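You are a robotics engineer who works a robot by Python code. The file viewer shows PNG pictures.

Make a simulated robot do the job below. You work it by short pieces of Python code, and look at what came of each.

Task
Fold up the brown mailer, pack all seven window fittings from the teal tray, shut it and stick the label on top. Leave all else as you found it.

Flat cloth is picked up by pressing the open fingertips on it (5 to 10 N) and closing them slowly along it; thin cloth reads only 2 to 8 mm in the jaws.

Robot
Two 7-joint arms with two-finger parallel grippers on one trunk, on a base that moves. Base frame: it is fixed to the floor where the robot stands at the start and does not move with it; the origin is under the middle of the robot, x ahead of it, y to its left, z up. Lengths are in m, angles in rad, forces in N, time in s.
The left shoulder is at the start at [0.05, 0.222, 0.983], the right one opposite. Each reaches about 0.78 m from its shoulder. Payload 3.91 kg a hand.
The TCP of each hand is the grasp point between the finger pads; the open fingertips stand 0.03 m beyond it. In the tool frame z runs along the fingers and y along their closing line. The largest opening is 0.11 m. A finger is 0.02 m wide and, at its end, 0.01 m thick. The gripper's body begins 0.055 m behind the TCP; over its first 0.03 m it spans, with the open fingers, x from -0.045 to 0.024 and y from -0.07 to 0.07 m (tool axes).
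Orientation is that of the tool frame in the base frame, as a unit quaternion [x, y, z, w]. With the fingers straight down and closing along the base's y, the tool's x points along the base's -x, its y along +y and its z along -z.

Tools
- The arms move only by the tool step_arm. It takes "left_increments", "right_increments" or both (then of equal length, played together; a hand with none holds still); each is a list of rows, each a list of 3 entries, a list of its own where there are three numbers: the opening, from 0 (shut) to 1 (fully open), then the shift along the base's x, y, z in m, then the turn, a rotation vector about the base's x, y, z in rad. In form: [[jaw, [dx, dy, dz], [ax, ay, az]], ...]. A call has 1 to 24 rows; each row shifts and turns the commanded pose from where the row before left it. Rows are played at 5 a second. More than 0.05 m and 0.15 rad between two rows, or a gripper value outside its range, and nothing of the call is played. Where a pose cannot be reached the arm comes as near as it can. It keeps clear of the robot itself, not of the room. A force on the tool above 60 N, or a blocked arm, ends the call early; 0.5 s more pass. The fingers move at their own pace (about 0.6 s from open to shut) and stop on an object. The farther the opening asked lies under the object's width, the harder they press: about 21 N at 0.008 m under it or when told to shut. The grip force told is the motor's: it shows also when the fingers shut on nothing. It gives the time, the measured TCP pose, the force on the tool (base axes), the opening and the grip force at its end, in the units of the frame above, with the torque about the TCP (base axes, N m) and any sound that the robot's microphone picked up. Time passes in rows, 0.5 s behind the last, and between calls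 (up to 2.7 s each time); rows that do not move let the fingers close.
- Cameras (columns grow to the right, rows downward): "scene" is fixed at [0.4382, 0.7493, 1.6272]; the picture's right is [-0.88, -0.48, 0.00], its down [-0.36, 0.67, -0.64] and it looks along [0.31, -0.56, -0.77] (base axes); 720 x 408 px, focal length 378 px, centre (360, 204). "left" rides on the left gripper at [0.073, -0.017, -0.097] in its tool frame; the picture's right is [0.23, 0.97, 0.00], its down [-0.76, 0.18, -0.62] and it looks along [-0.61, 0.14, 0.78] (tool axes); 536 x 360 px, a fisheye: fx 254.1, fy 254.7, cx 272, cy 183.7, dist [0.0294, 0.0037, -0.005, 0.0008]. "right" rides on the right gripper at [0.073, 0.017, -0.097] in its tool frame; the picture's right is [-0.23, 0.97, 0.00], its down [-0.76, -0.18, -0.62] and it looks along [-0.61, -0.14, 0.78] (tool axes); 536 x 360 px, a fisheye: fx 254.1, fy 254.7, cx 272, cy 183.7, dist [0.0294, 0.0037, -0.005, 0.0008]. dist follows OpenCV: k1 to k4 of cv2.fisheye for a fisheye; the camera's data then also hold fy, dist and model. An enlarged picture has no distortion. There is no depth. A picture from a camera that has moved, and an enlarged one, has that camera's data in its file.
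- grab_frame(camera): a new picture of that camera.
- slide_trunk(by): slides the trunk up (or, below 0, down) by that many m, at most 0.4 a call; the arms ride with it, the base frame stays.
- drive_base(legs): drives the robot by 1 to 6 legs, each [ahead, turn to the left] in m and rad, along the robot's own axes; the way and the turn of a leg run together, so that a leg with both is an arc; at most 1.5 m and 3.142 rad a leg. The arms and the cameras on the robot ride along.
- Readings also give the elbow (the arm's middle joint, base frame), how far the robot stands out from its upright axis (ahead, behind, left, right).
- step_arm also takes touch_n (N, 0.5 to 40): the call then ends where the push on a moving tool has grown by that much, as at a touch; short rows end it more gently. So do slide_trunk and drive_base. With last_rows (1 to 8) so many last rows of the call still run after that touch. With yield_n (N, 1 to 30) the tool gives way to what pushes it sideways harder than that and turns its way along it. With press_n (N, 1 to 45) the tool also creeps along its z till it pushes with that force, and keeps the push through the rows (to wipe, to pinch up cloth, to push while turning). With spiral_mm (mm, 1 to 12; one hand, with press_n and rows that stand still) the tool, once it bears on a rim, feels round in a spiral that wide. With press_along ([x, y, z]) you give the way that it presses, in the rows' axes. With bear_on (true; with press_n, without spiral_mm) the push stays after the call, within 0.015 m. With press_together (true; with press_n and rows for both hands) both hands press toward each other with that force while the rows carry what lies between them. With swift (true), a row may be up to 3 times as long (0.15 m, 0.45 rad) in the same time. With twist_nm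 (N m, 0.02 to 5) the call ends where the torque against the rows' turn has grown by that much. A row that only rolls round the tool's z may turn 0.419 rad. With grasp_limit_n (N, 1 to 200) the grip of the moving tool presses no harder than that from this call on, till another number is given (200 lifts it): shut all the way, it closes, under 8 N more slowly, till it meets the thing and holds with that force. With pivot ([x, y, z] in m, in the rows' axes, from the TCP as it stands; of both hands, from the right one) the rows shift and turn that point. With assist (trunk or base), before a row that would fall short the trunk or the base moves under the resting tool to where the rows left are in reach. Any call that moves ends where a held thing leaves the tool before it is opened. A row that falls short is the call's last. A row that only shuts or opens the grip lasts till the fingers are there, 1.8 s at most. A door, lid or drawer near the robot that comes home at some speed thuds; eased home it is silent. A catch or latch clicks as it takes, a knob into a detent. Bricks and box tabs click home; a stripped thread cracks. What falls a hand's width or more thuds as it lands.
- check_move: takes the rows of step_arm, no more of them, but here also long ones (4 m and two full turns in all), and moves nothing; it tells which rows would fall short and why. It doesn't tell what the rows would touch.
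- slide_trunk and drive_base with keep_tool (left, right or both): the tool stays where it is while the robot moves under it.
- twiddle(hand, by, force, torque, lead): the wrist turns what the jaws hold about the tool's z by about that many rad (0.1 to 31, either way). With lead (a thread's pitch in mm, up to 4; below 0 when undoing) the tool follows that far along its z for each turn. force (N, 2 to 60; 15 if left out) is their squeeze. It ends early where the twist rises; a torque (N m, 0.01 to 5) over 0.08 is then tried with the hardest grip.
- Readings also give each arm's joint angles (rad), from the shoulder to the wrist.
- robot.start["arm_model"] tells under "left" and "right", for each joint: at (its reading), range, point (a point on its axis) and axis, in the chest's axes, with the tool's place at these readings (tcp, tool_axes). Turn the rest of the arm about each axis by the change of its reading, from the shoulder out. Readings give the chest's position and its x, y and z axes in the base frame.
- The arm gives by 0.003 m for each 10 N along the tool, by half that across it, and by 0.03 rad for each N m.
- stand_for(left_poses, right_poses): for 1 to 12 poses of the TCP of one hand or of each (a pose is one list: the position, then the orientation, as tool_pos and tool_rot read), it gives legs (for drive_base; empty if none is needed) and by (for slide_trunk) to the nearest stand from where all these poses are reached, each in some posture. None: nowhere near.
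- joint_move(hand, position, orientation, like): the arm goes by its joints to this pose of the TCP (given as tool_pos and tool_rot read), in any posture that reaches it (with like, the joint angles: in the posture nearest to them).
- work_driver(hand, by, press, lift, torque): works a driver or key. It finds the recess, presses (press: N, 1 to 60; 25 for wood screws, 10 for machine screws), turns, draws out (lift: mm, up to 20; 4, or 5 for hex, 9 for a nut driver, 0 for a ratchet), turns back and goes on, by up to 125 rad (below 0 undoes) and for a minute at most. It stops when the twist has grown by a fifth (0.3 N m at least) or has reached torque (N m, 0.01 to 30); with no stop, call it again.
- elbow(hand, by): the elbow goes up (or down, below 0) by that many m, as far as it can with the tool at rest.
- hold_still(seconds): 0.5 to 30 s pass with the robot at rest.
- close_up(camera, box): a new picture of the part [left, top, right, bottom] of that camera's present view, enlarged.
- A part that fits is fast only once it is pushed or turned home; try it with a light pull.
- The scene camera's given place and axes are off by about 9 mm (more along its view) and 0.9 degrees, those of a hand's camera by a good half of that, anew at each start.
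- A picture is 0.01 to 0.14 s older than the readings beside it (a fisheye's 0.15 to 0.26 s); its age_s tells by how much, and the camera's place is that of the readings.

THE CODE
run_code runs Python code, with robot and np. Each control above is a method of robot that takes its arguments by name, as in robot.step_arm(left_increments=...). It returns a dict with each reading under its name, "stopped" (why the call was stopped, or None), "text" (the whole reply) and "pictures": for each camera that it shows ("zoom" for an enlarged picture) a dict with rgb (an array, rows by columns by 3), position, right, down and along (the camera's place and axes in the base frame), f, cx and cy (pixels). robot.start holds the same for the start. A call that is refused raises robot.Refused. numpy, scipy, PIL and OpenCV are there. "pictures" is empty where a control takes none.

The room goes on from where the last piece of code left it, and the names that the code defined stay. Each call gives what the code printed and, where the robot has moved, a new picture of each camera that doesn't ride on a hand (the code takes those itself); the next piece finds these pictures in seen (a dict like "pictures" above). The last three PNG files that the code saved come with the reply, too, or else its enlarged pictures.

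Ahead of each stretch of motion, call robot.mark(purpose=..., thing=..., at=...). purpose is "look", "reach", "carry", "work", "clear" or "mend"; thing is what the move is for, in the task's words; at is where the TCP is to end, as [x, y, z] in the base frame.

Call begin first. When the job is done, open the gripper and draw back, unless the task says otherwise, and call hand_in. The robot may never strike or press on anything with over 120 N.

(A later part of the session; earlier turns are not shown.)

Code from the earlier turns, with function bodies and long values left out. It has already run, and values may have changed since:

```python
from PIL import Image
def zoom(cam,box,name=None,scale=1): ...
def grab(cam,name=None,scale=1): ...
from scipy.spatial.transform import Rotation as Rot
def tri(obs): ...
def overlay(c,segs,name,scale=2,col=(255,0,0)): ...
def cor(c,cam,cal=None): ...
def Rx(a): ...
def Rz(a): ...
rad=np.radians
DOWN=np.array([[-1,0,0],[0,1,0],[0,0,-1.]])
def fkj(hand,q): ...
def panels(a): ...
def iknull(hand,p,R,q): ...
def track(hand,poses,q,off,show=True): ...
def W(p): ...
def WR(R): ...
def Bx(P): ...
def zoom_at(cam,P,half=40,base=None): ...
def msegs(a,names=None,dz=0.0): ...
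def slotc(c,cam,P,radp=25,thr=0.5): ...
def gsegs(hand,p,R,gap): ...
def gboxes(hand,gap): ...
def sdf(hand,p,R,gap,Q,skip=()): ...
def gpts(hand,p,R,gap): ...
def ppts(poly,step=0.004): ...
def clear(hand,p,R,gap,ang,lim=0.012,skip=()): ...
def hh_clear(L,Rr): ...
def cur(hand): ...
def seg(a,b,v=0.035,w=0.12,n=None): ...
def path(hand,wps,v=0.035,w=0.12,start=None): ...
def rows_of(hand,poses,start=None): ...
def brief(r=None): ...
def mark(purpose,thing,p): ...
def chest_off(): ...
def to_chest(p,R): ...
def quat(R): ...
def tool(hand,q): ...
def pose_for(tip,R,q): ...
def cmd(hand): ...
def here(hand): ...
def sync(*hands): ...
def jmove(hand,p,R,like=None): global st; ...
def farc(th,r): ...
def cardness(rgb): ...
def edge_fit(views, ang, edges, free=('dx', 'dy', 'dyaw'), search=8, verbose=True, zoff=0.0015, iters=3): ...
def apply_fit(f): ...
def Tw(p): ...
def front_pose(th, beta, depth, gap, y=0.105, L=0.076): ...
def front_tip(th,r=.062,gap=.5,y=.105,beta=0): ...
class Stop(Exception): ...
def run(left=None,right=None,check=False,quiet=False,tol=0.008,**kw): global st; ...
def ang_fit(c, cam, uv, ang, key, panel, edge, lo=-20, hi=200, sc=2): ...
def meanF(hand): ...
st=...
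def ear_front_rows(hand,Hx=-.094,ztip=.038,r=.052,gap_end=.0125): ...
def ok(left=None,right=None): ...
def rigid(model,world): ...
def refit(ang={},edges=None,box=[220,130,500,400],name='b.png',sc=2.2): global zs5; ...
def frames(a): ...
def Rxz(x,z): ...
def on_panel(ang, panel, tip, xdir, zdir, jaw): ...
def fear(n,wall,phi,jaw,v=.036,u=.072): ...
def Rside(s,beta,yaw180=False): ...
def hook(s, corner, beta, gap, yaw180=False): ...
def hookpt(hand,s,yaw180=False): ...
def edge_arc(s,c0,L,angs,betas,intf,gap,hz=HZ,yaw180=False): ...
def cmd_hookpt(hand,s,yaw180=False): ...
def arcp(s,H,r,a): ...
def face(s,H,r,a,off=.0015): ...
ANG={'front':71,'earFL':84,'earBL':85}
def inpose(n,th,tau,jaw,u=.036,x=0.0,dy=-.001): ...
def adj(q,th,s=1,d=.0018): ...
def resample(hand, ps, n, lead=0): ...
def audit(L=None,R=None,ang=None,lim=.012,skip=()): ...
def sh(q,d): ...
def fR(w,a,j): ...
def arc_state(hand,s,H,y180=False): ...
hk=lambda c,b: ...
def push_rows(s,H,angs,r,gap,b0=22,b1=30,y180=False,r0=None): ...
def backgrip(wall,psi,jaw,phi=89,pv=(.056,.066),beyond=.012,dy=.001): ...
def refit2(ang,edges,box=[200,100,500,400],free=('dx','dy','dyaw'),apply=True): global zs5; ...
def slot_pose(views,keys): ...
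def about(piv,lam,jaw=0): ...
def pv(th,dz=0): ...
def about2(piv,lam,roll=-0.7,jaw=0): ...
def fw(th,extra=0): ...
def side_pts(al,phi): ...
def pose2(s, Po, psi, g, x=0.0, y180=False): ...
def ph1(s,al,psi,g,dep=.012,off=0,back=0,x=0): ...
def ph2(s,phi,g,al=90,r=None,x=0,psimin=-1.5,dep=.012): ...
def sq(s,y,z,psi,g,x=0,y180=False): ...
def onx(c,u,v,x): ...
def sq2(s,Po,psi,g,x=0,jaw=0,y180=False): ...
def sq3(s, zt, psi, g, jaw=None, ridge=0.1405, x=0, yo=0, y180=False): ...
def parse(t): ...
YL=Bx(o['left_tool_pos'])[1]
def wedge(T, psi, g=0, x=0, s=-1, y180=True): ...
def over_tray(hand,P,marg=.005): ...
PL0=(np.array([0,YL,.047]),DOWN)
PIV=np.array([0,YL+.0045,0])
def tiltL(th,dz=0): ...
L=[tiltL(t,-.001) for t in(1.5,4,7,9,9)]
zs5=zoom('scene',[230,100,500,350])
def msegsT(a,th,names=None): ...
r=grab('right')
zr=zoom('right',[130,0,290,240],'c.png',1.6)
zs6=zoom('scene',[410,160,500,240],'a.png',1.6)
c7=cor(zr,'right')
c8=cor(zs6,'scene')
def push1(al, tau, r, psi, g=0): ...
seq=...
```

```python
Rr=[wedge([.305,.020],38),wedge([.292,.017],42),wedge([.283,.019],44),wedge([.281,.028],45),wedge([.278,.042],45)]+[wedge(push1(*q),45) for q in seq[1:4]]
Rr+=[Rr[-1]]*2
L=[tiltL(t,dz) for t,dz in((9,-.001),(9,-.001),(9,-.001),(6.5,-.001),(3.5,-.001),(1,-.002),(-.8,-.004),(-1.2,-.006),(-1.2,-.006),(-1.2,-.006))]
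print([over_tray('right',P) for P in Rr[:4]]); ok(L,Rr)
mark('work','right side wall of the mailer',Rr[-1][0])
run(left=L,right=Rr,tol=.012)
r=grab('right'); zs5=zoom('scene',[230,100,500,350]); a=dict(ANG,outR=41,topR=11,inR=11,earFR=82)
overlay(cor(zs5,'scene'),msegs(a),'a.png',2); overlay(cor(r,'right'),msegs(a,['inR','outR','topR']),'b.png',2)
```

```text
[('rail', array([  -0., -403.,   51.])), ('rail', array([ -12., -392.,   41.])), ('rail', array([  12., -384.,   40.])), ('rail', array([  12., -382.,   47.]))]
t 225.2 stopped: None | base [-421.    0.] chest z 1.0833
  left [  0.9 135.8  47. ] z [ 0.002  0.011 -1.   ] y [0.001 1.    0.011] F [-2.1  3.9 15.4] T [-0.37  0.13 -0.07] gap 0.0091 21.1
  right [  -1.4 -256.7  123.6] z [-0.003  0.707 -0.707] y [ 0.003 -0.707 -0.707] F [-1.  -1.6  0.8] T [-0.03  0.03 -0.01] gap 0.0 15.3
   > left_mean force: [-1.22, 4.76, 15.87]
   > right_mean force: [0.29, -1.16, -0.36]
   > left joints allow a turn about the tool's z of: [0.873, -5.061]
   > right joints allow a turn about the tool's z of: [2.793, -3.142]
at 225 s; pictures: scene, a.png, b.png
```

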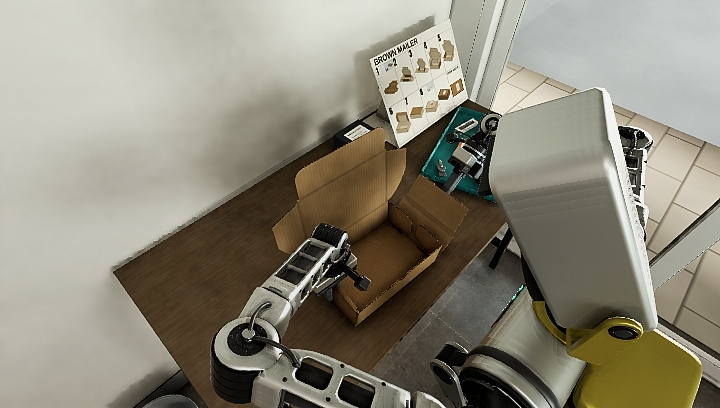

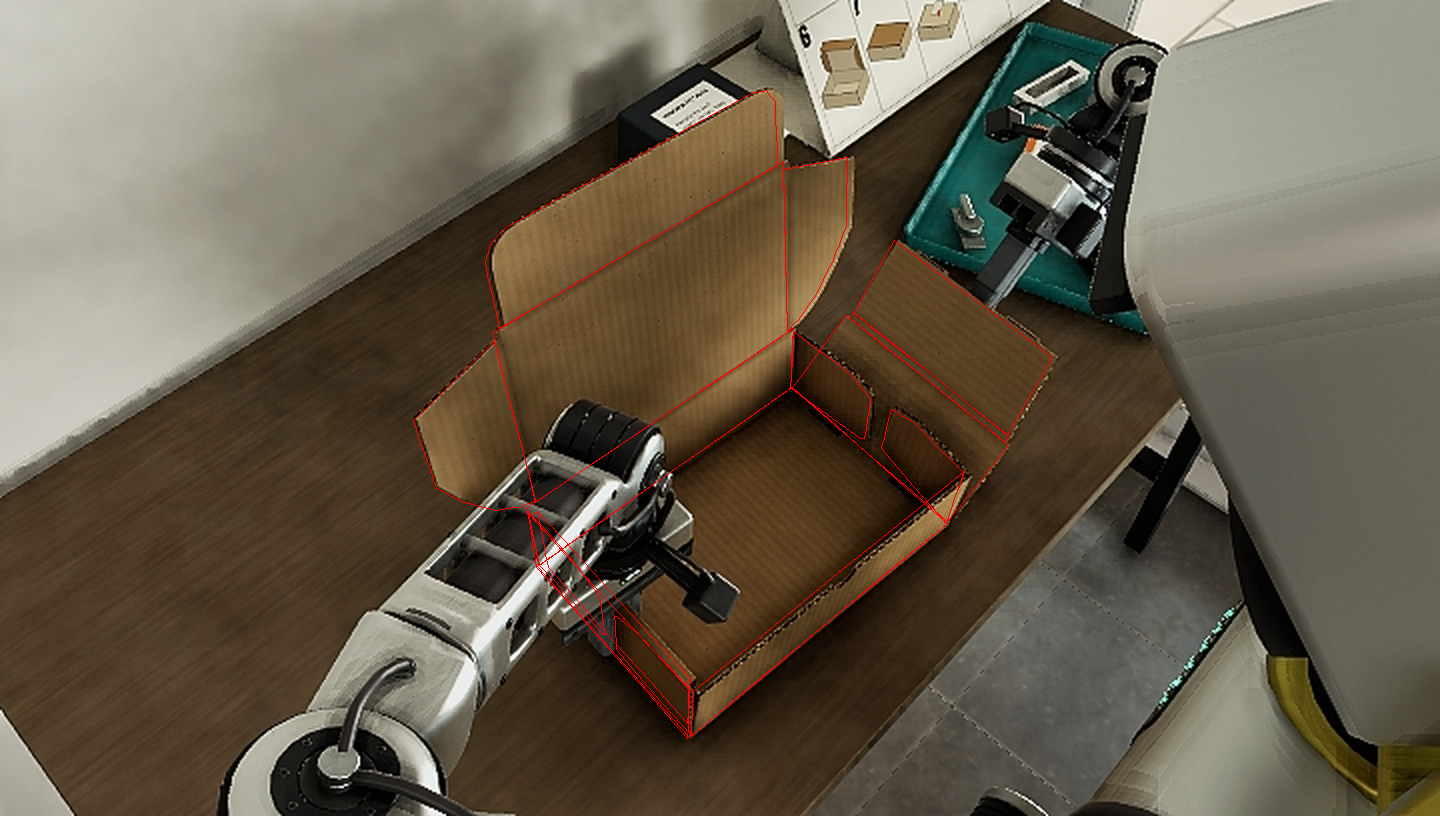

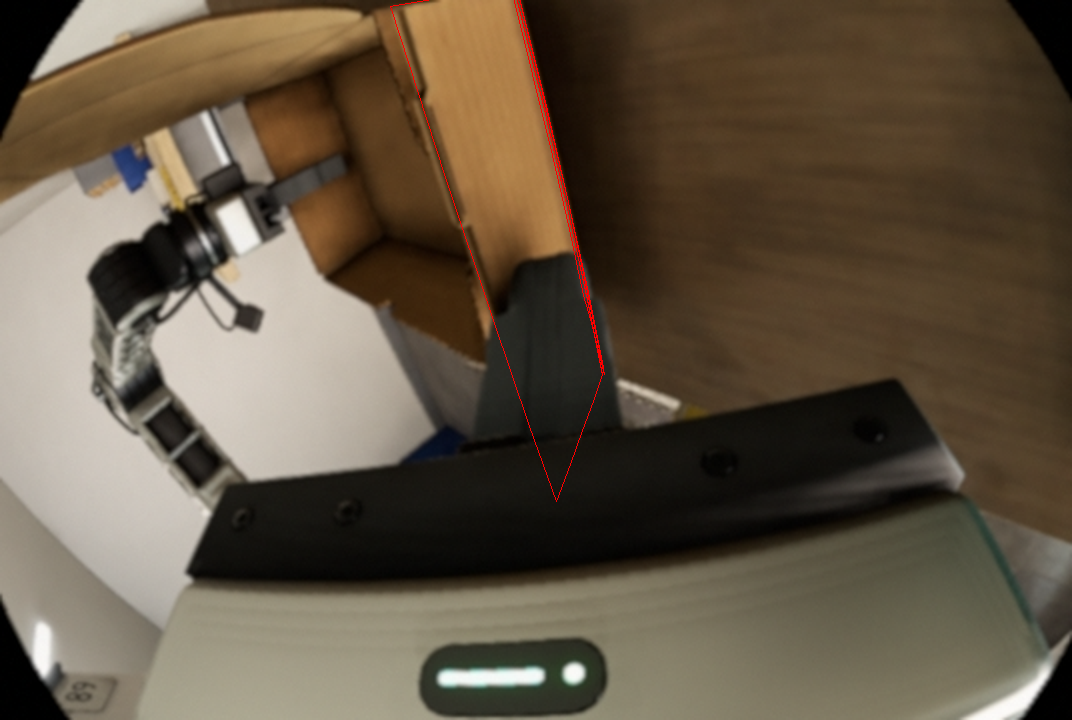

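```python
def y180(P): return (P[0],P[1]@Rz(np.pi),P[2])
seq2=[(50,22,.057,45,0.0),(59,23,.059,45,.012),(68,24,.061,45,.026),(77,26,.062,45,.040),(84,31,.063,45,.054),(87.5,40,.063,45,.066),(88.5,50,.063,44,.075),(89,60,.063,42,.075)]
xs=np.linspace(-.001,-.008,len(seq2))
R1=[wedge(push1(al,tau,r_,psi),psi,g,x) for (al,tau,r_,psi,g),x in zip(seq2,xs)]
A1=[dict(ANG,outR=al,topR=tau/2,inR=tau/2,earFR=max(82,al),earBR=max(86,al)) for al,tau,_,_,_ in seq2]
R2=[];A2=[]
for phi,g in((157,.075),(164,.075),(171,.0715),(178,.0715),(185,.068),(192,.068)):
    P,r_,psi=ph2(-1,phi,0,al=89,r=.063,x=-.008); print(phi,round(P[2]*110,1),round(psi,1))
    O,A,B,u,n=side_pts(89,phi); T=B+.063*u(phi)+.0015*n(phi)
    R2.append(wedge(T,psi,g,-.008)); A2.append(dict(ANG,outR=89,topR=(phi-89)/2,inR=(phi-89)/2,earFR=89,earBR=89))
for phi,pm in((201,-1),(211,-2),(221,-3),(231,-4),(240,-5),(248,-5),(254,-5)):
    P,r_,psi=ph2(-1,phi,0,al=89.5,r=.063,x=-.008,psimin=pm); R2.append(y180(P)); print(phi,np.round(P[0]*1000,1),round(P[2]*110,1),round(psi,1)); A2.append(dict(ANG,outR=89.5,topR=(phi-89.5)/2,inR=(phi-89.5)/2,earFR=89.5,earBR=89.5))
audit(None,R1,A1,lim=.010,skip=('inR',)); audit(None,R2,A2,lim=.012,skip=('inR','outR','topR','earFR','earBR')); ok(None,R1+R2)
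pp=[here('right')]+R1+R2
print([(round(np.linalg.norm(b[0]-a[0])*1000),round(np.linalg.norm(Rot.from_matrix(b[1]@a[1].T).as_rotvec()),2)) for a,b in zip(pp[:-1],pp[1:])])
```

```text
157 75.5 34.8
164 74.1 28.7
171 72.7 22.6
178 71.2 16.4
185 69.6 10.0
192 68.0 3.5
201 [  -8.  -106.9   93.3] 66.1 -1
211 [  -8.  -108.9   83.4] 62.4 -2
221 [  -8.  -111.8   74.3] 57.4 -3
231 [  -8.  -115.6   66.2] 51.1 -4
240 [  -8.  -119.6   60.1] 44.5 -5
248 [  -8.  -123.7   55.3] 37.2 -5
254 [  -8.  -126.9   52.5] 31.3 -5
 row 6 L [] R ['outR:tip:4', 'topR:tip:5']
 row 7 L [] R ['earFR:tip:2', 'earBR:tip:8', 'outR:tip:-1', 'topR:tip:6']
 hands: 153mm Lrail-Rtip row 7
 row 0 L [] R ['dustR:cam:11']
 row 1 L [] R ['dustR:cam:11']
 row 2 L [] R ['dustR:cam:11']
 row 3 L [] R ['dustR:cam:12']
 row 4 L [] R ['dustR:cam:12']
 row 5 L [] R ['lid:cam:12', 'dustR:cam:12']
 row 6 L [] R ['lid:cam:11']
 row 7 L [] R ['lid:cam:10']
 row 8 L [] R ['lid:cam:8', 'dustR:cam:11']
 row 9 L [] R ['lid:cam:8', 'dustR:cam:10']
 row 10 L [] R ['lid:cam:7', 'dustR:cam:8']
 row 11 L [] R ['lid:cam:7', 'dustR:cam:7']
 row 12 L [] R ['lid:cam:6', 'dustR:cam:6']
 hands: 127mm Lbody-Rrail row 6
[(24, np.float64(0.0)), (19, np.float64(0.0)), (19, np.float64(0.0)), (21, np.float64(0.0)), (21, np.float64(0.0)), (19, np.float64(0.0)), (14, np.float64(0.02)), (11, np.float64(0.03)), (5, np.float64(0.13)), (4, np.float64(0.11)), (5, np.float64(0.11)), (4, np.float64(0.11)), (5, np.float64(0.11)), (4, np.float64(0.11)), (7, np.float64(0.08)), (10, np.float64(0.02)), (10, np.float64(0.02)), (9, np.float64(0.02)), (7, np.float64(0.02)), (6, np.float64(0.0)), (4, np.float64(0.0))]
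at 225 s; pictures: scene
```

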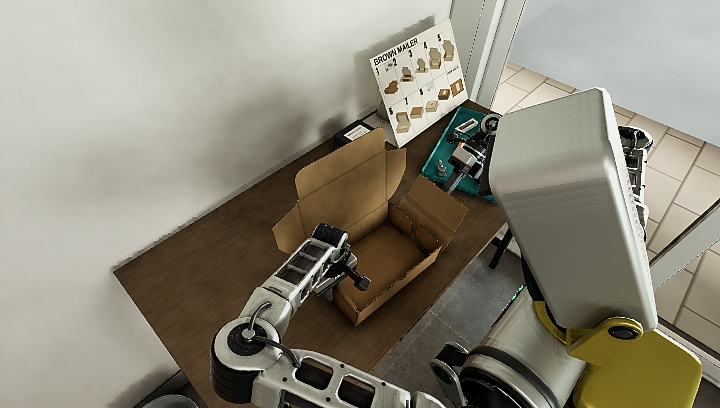

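```python
XR=-.014
xs=np.linspace(-.002,XR,len(seq2))
R1=[wedge(push1(al,tau,r_,psi),psi,g,x) for (al,tau,r_,psi,g),x in zip(seq2,xs)]
R2=[(np.array([XR,P[0][1],P[0][2]]),P[1],P[2]) for P in R2]
mark('work','right side wall of the mailer',R1[-1][0])
run(right=R1)
r=grab('right'); zs5=zoom('scene',[330,160,500,290]); a=A1[-1]
overlay(cor(zs5,'scene'),msegs(a),'a.png',1.8); overlay(cor(r,'right'),msegs(a,['inR','outR','topR']),'b.png',2)
```

```text
t 227.3 stopped: None | base [-421.    0.] chest z 1.0838
  left [  0.9 135.7  47. ] z [ 0.002  0.011 -1.   ] y [0.001 1.    0.011] F [-2.6  3.6 15.6] T [-0.35  0.11 -0.04] gap 0.0091 21.1
  right [ -13.8 -132.1  116.4] z [ 0.001  0.674 -0.739] y [ 0.002 -0.739 -0.674] F [ 1.3 -2.   2. ] T [ 0.12  0.01 -0.06] gap 0.0751 0.2
   > right joints allow a turn about the tool's z of: [2.618, -3.665]
at 227 s; pictures: scene, a.png, b.png
```

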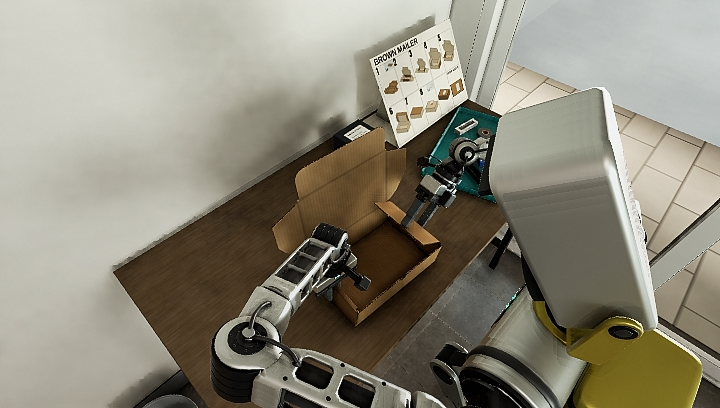

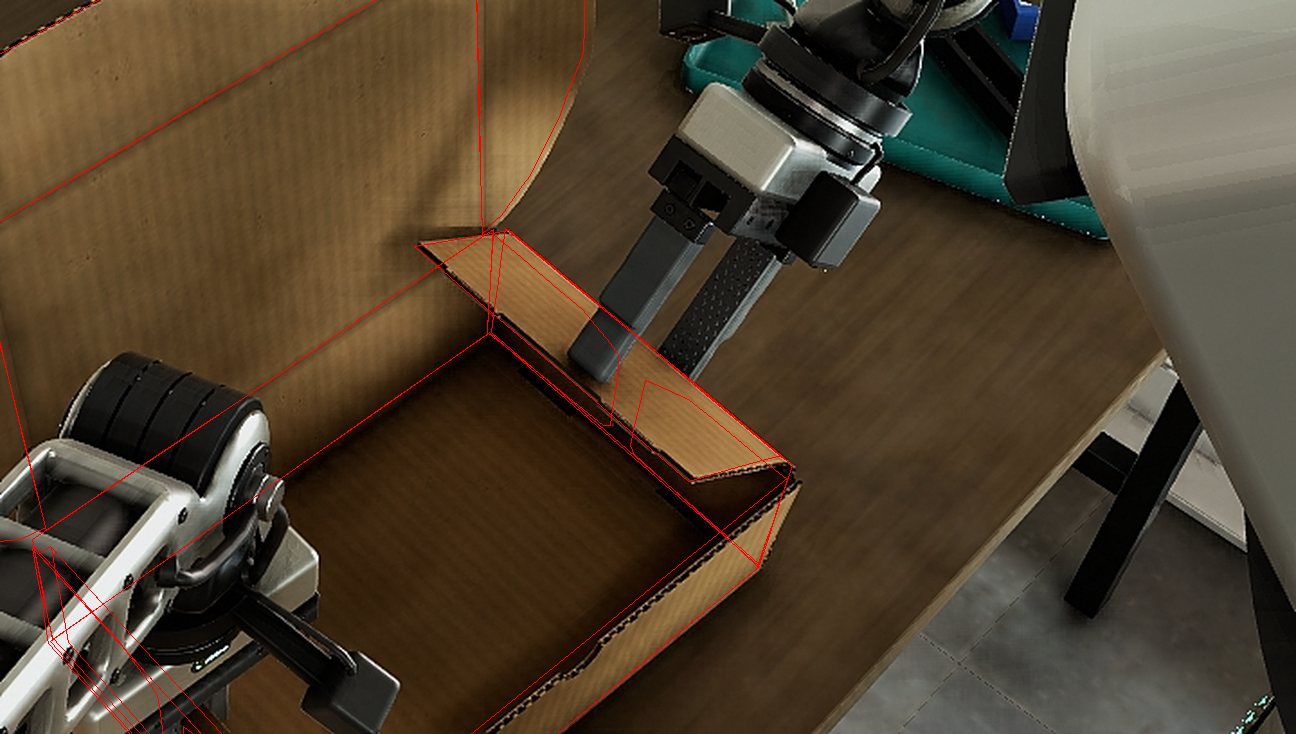

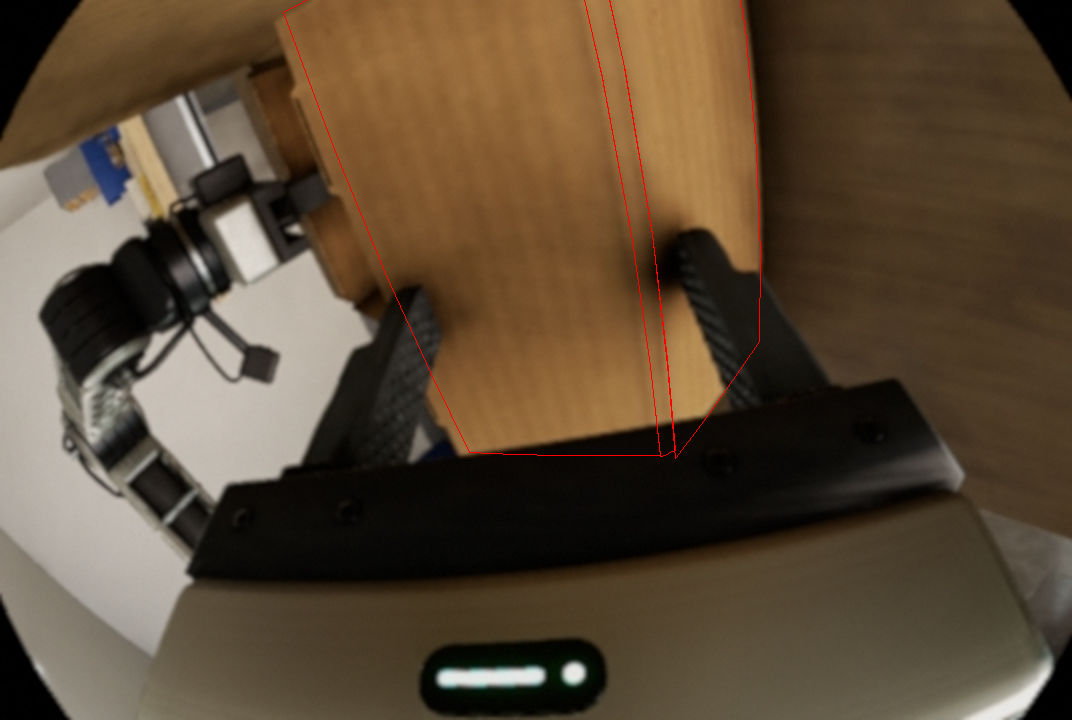

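```python
mark('work','right inner wall of the mailer',R2[-1][0])
run(right=R2+[R2[-1]],tol=.012)
r=grab('right'); a=A2[-1]
overlay(cor(r,'right'),msegs(a,['inR','outR','topR']),'b.png',2)
zs5=zoom('scene',[360,180,470,280]); overlay(cor(zs5,'scene'),msegs(a,['inR','outR','topR','front']),'a.png',1.6)
```

```text
t 231.2 stopped: None | base [-421.    0.] chest z 1.0836
  left [  1.  135.7  47. ] z [ 0.002  0.011 -1.   ] y [0.001 1.    0.011] F [-2.9  3.3 15.7] T [-0.32  0.1  -0.07] gap 0.0091 21.6
  right [ -15.5 -128.4   52. ] z [-0.005 -0.088 -0.996] y [ 0.    -0.996  0.088] F [0.8 0.7 1.2] T [ 0.09 -0.02  0.03] gap 0.0319 1.1
   > right joints allow a turn about the tool's z of: [1.571, -4.189]
at 231 s; pictures: scene, b.png, a.png
```

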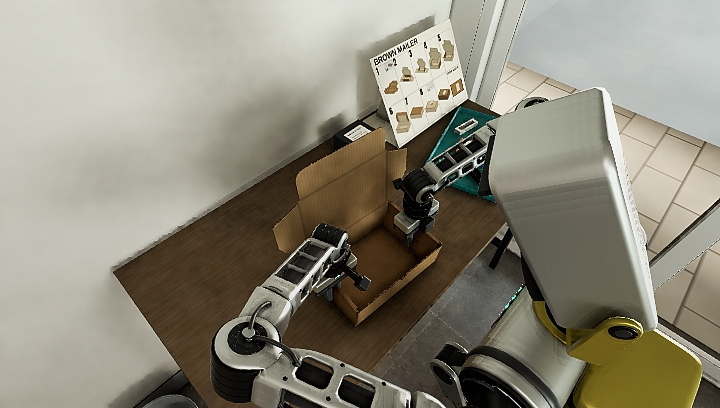

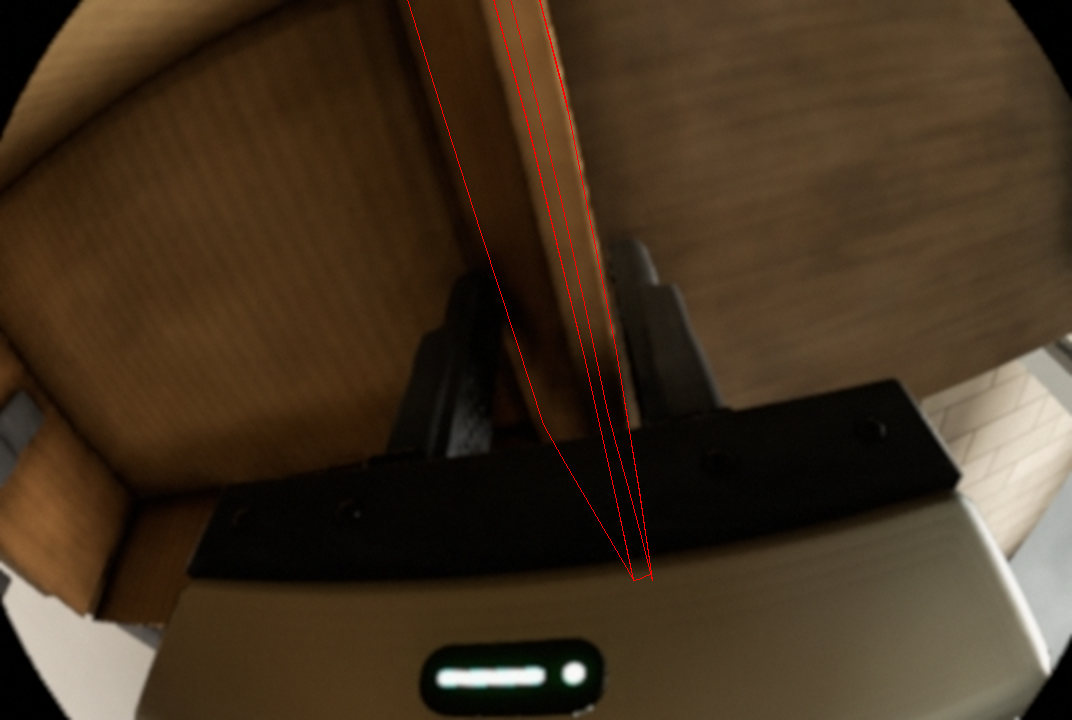

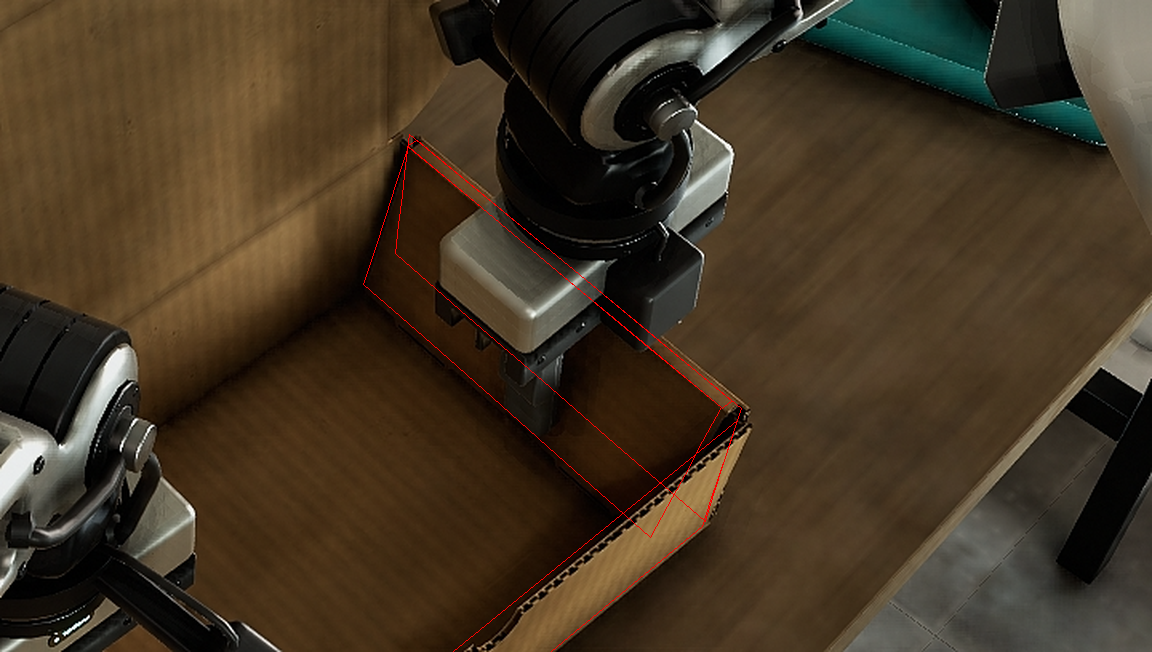

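```python
q=lambda zt,psi,g,j:sq3(-1,zt,psi,g,j,ridge=.1402,x=XR,y180=True)
Rr=[q(.023,-5,.027,.023/.11),q(.023,-4.5,.022,.014/.11),q(.0225,-3.5,.018,.005/.11),q(.022,-2.5,.014,0),q(.0215,-1,.011,0),q(.0215,0,.0095,0),q(.0215,0,.0095,0),q(.0215,0,.0095,0)]
mark('work','right inner wall of the mailer',Rr[-1][0])
run(right=Rr,tol=.015)
if st['right_finger_gap']<.0105:
    p,R=cmd('right'); Rr=[(p+[0,0,-dz],R,0) for dz in(0,.003,.006,.009,.012,.012,.012)]
    mark('work','tabs of the right wall',Rr[-1][0]); run(right=Rr,tol=.015,grasp_limit_n=9)
zs5=zoom('scene',[370,190,460,270],'a.png',1.6)
```

```text
t 232.8 stopped: None | base [-421.    0.] chest z 1.0836
  left [  1.4 133.5  47.8] z [ 0.004  0.011 -1.   ] y [0.001 1.    0.011] F [-0.6  1.7 15. ] T [-0.31  0.15 -0.01] gap 0.0091 21.4
  right [ -15.4 -135.8   53.4] z [-0.006  0.001 -1.   ] y [ 0.001 -1.    -0.001] F [0.5 2.6 3.1] T [-0.01  0.03 -0.03] gap 0.009 20.9
   > left_mean force: [-1.09, 2.11, 14.25]
   > right_mean force: [1.22, 2.66, 2.97]
   > right joints allow a turn about the tool's z of: [1.745, -4.189]
t 234.3 stopped: None | base [-421.    0.] chest z 1.0836
  left [  1.4 133.5  47.8] z [ 0.004  0.011 -1.   ] y [0.001 1.    0.011] F [-0.9  2.4 14.4] T [-0.3   0.15  0.  ] gap 0.0091 20.7
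  right [ -13.8 -136.2   44.6] z [ 0.004  0.001 -1.   ] y [ 0.001 -1.    -0.001] F [-0.9 -1.1 13. ] T [-0.   -0.02 -0.01] gap 0.0093 9.2
   > left_mean force: [0.13, 1.83, 13.99]
   > right_mean force: [-1.24, -0.33, 13.1]
   > right joints allow a turn about the tool's z of: [1.745, -4.189]
   > heard: click, click
at 234 s; pictures: scene, a.png
```

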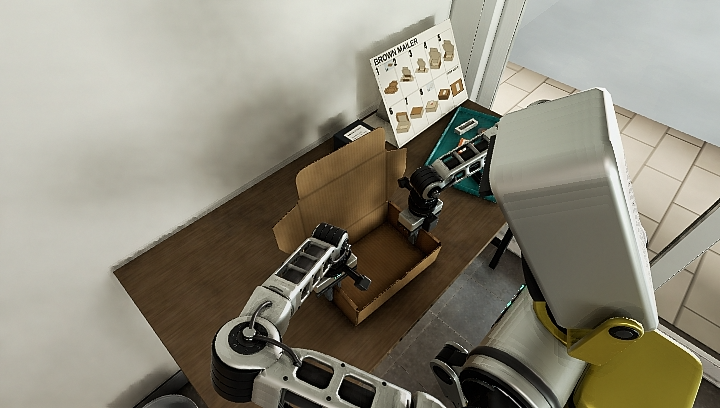

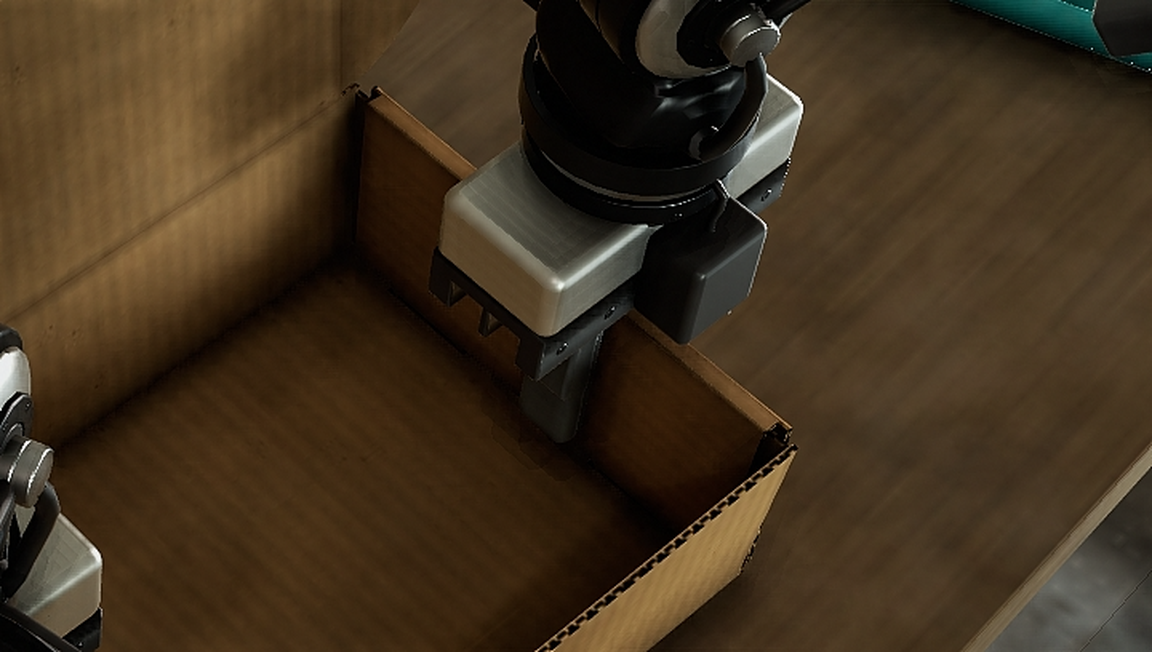

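```python
ANG.update(outR=90,topR=90,inR=90,earFR=90,earBR=90,front=85)
import os
print([f for f in os.listdir('.') if not f[0].isdigit()])
pics={k:v for k,v in globals().items() if isinstance(v,dict) and 'rgb' in v}
print({k:(v['rgb'].shape,round(v['f']),np.round(v['position'],2).tolist()) for k,v in pics.items()})
zt1=zoom('scene',[425,95,525,195],'a.png',2)
s0=robot.start['pictures']['scene']; Image.fromarray(s0['rgb']).resize((1440,816),Image.LANCZOS).save('b.png')
Image.open('tray.png').save('c.png')
```

```text
['now.json', '.link', 'r.png', 'tray.png', 't.png', '.new', 'a.png', 'label.png', '.mark', 'c2.png', 'c.png', 's.png', 'blank.png', '.shown', 'l.png', 'card.png', 'printed.txt', 'c1.png', 'c3.png', 'pics', 'b.png']
{'r': ((360, 536, 3), 254, [0.65, 0.12, 0.93]), 'z': ((536, 536, 3), 291, [0.61, -0.03, 0.97]), 'L0': ((360, 536, 3), 254, [0.23, 0.34, 1.05]), 'zr1': ((536, 536, 3), 1101, [0.27, 0.02, 1.08]), 'zr2': ((536, 536, 3), 526, [0.27, 0.02, 1.08]), 'zl1': ((536, 536, 3), 216, [0.23, 0.34, 1.05]), 'zs1': ((408, 720, 3), 1541, [0.44, 0.75, 1.63]), 'zs2': ((408, 720, 3), 1185, [0.44, 0.75, 1.63]), 'zs3': ((408, 720, 3), 1233, [0.44, 0.75, 1.63]), 'zg1': ((408, 720, 3), 1712, [0.44, 0.75, 1.63]), 'zg2': ((408, 720, 3), 975, [0.44, 0.75, 1.63]), 'zg3': ((408, 720, 3), 443, [0.44, 0.75, 1.63]), 'S0': ((408, 720, 3), 378, [0.44, 0.75, 1.63]), 'zb1': ((408, 720, 3), 443, [0.44, 0.75, 1.63]), 'zb2': ((536, 536, 3), 325, [0.27, 0.02, 1.08]), 'zb3': ((536, 536, 3), 277, [0.23, 0.34, 1.05]), 'cl': ((360, 536, 3), 254, [0.23, 0.34, 1.05]), 'cr': ((360, 536, 3), 254, [0.27, 0.02, 1.09]), 'L1': ((360, 536, 3), 254, [0.62, 0.66, 1.15]), 'zr3': ((536, 536, 3), 401, [0.57, 0.34, 1.18]), 'zl3': ((536, 536, 3), 214, [0.62, 0.66, 1.15]), 'zs4': ((408, 720, 3), 656, [0.44,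 0.75, 1.63]), 'z5': ((408, 720, 3), 3424, [0.44, 0.75, 1.63]), 'z6': ((536, 536, 3), 216, [0.62, 0.66, 1.15]), 'zr4': ((536, 536, 3), 181, [0.65, 0.25, 0.92]), 'zl4': ((536, 536, 3), 181, [0.58, 0.33, 0.94]), 'zl5': ((536, 536, 3), 362, [0.6, 0.33, 0.94]), 'zs5': ((408, 720, 3), 1926, [0.44, 0.75, 1.63]), 'zl6': ((536, 536, 3), 203, [0.59, 0.31, 0.91]), 'zr6': ((536, 536, 3), 385, [0.77, 0.02, 0.97]), 'zs6': ((408, 720, 3), 1926, [0.44, 0.75, 1.63]), 's': ((408, 720, 3), 378, [0.44, 0.75, 1.63]), 'l': ((360, 536, 3), 254, [0.59, 0.31, 0.91]), 'z2': ((408, 720, 3), 1541, [0.44, 0.75, 1.63]), 'z3': ((536, 536, 3), 227, [0.58, 0.12, 0.97]), 'z4': ((536, 536, 3), 504, [0.61, 0.4, 0.92]), 'c3': ((536, 536, 3), 844, [0.57, 0.13, 0.97]), 'c4': ((536, 536, 3), 504, [0.61, 0.41, 0.95]), 'c5': ((408, 720, 3), 3424, [0.43, 0.73, 1.63]), 'zl': ((536, 536, 3), 282, [0.59, 0.31, 0.91]), 'cs': ((408, 720, 3), 1712, [0.43, 0.73, 1.63]), 'cz': ((536, 536, 3), 291, [0.61, -0.03, 0.98]), 'cl_': ((536, 536, 3), 282, [0.59, 0.31, 0.91]), 'z7': ((536, 536, 3), 663, [0.61, -0.03, 0.97]), 'z8': ((408, 720, 3), 2568, [0.44, 0.75, 1.63]), 'zl2': ((536, 536, 3), 270, [0.59, 0.31, 0.91]), 'c7': ((536, 536, 3), 437, [0.57, -0.14, 0.9]), 'c8': ((408, 720, 3), 1926, [0.43, 0.73, 1.63]), 'c9': ((536, 536, 3), 270, [0.59, 0.31, 0.91]), 'zr': ((536, 536, 3), 437, [0.57, -0.14, 0.9])}
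at 234 s; pictures: a.png, b.png, c.png
```

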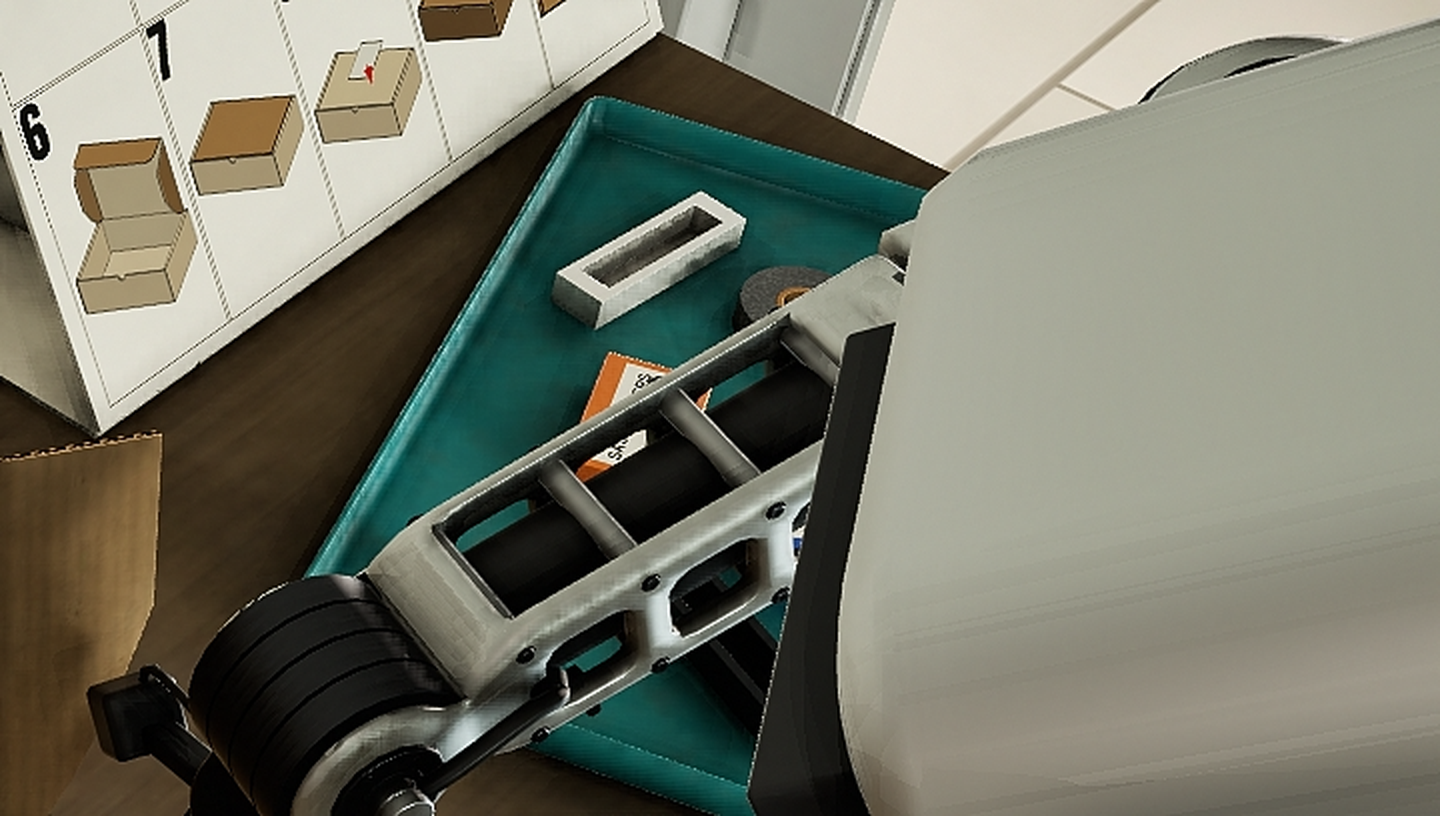

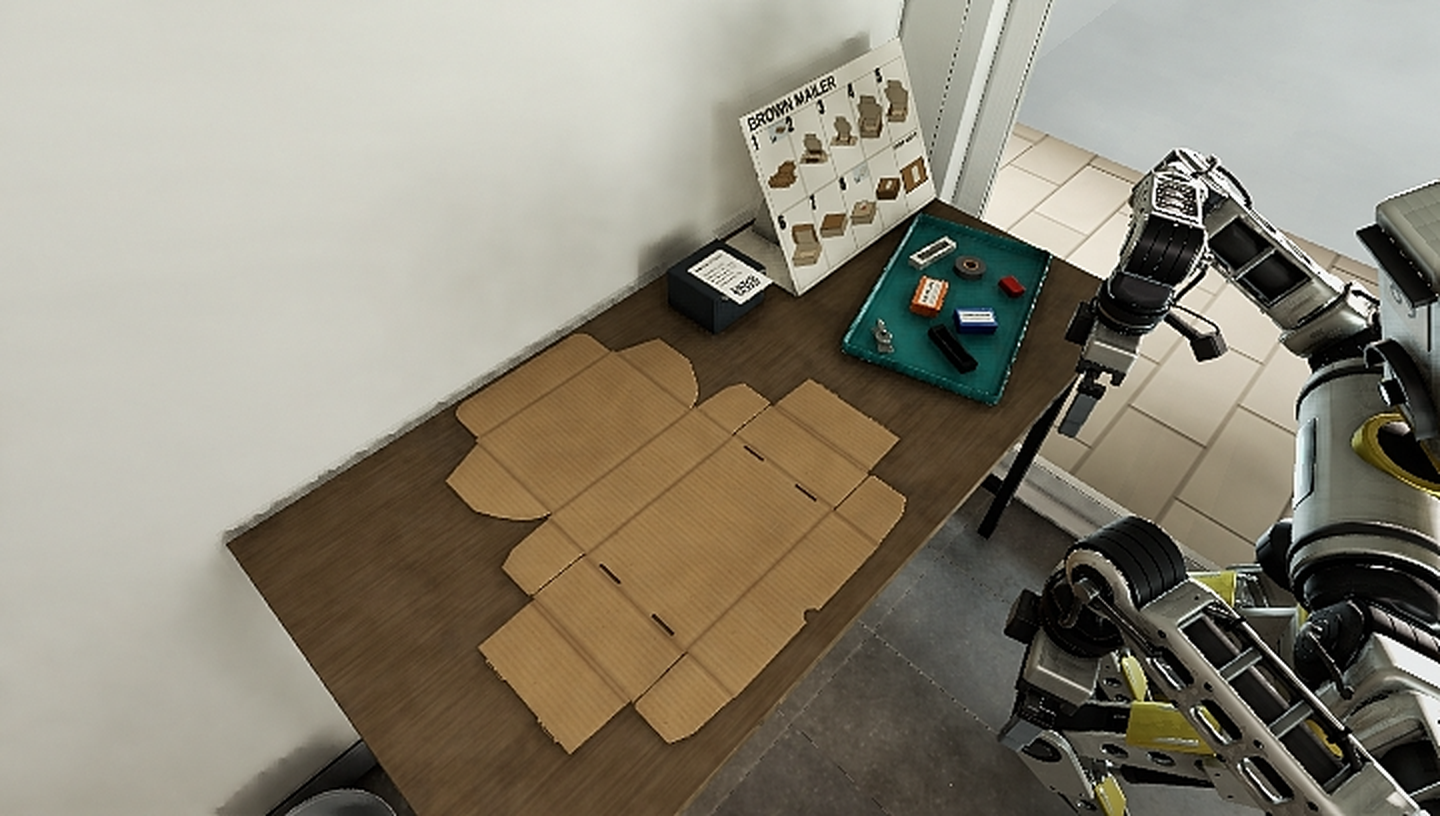

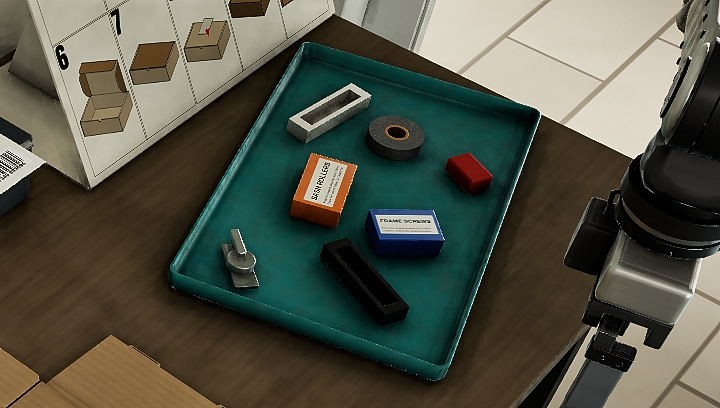

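```python
ZTR=zoom('scene',[410,95,540,210]); ZTR=dict(ZTR); ZTR['rgb']=np.array(Image.open('tray.png').convert('RGB')); CTR=cor(ZTR,'scene')
im=Image.open('tray.png').crop((200,60,520,340)).resize((1280,1120),Image.BICUBIC)
g=np.array(im).astype(float)/255; Image.fromarray((g**0.6*255).astype(np.uint8)).save('a.png')
Image.open('label.png').save('b.png')
zc=zoom('scene',[385,55,475,150],'c.png',2)
```

```text
at 234 s; pictures: a.png, b.png, c.png
```

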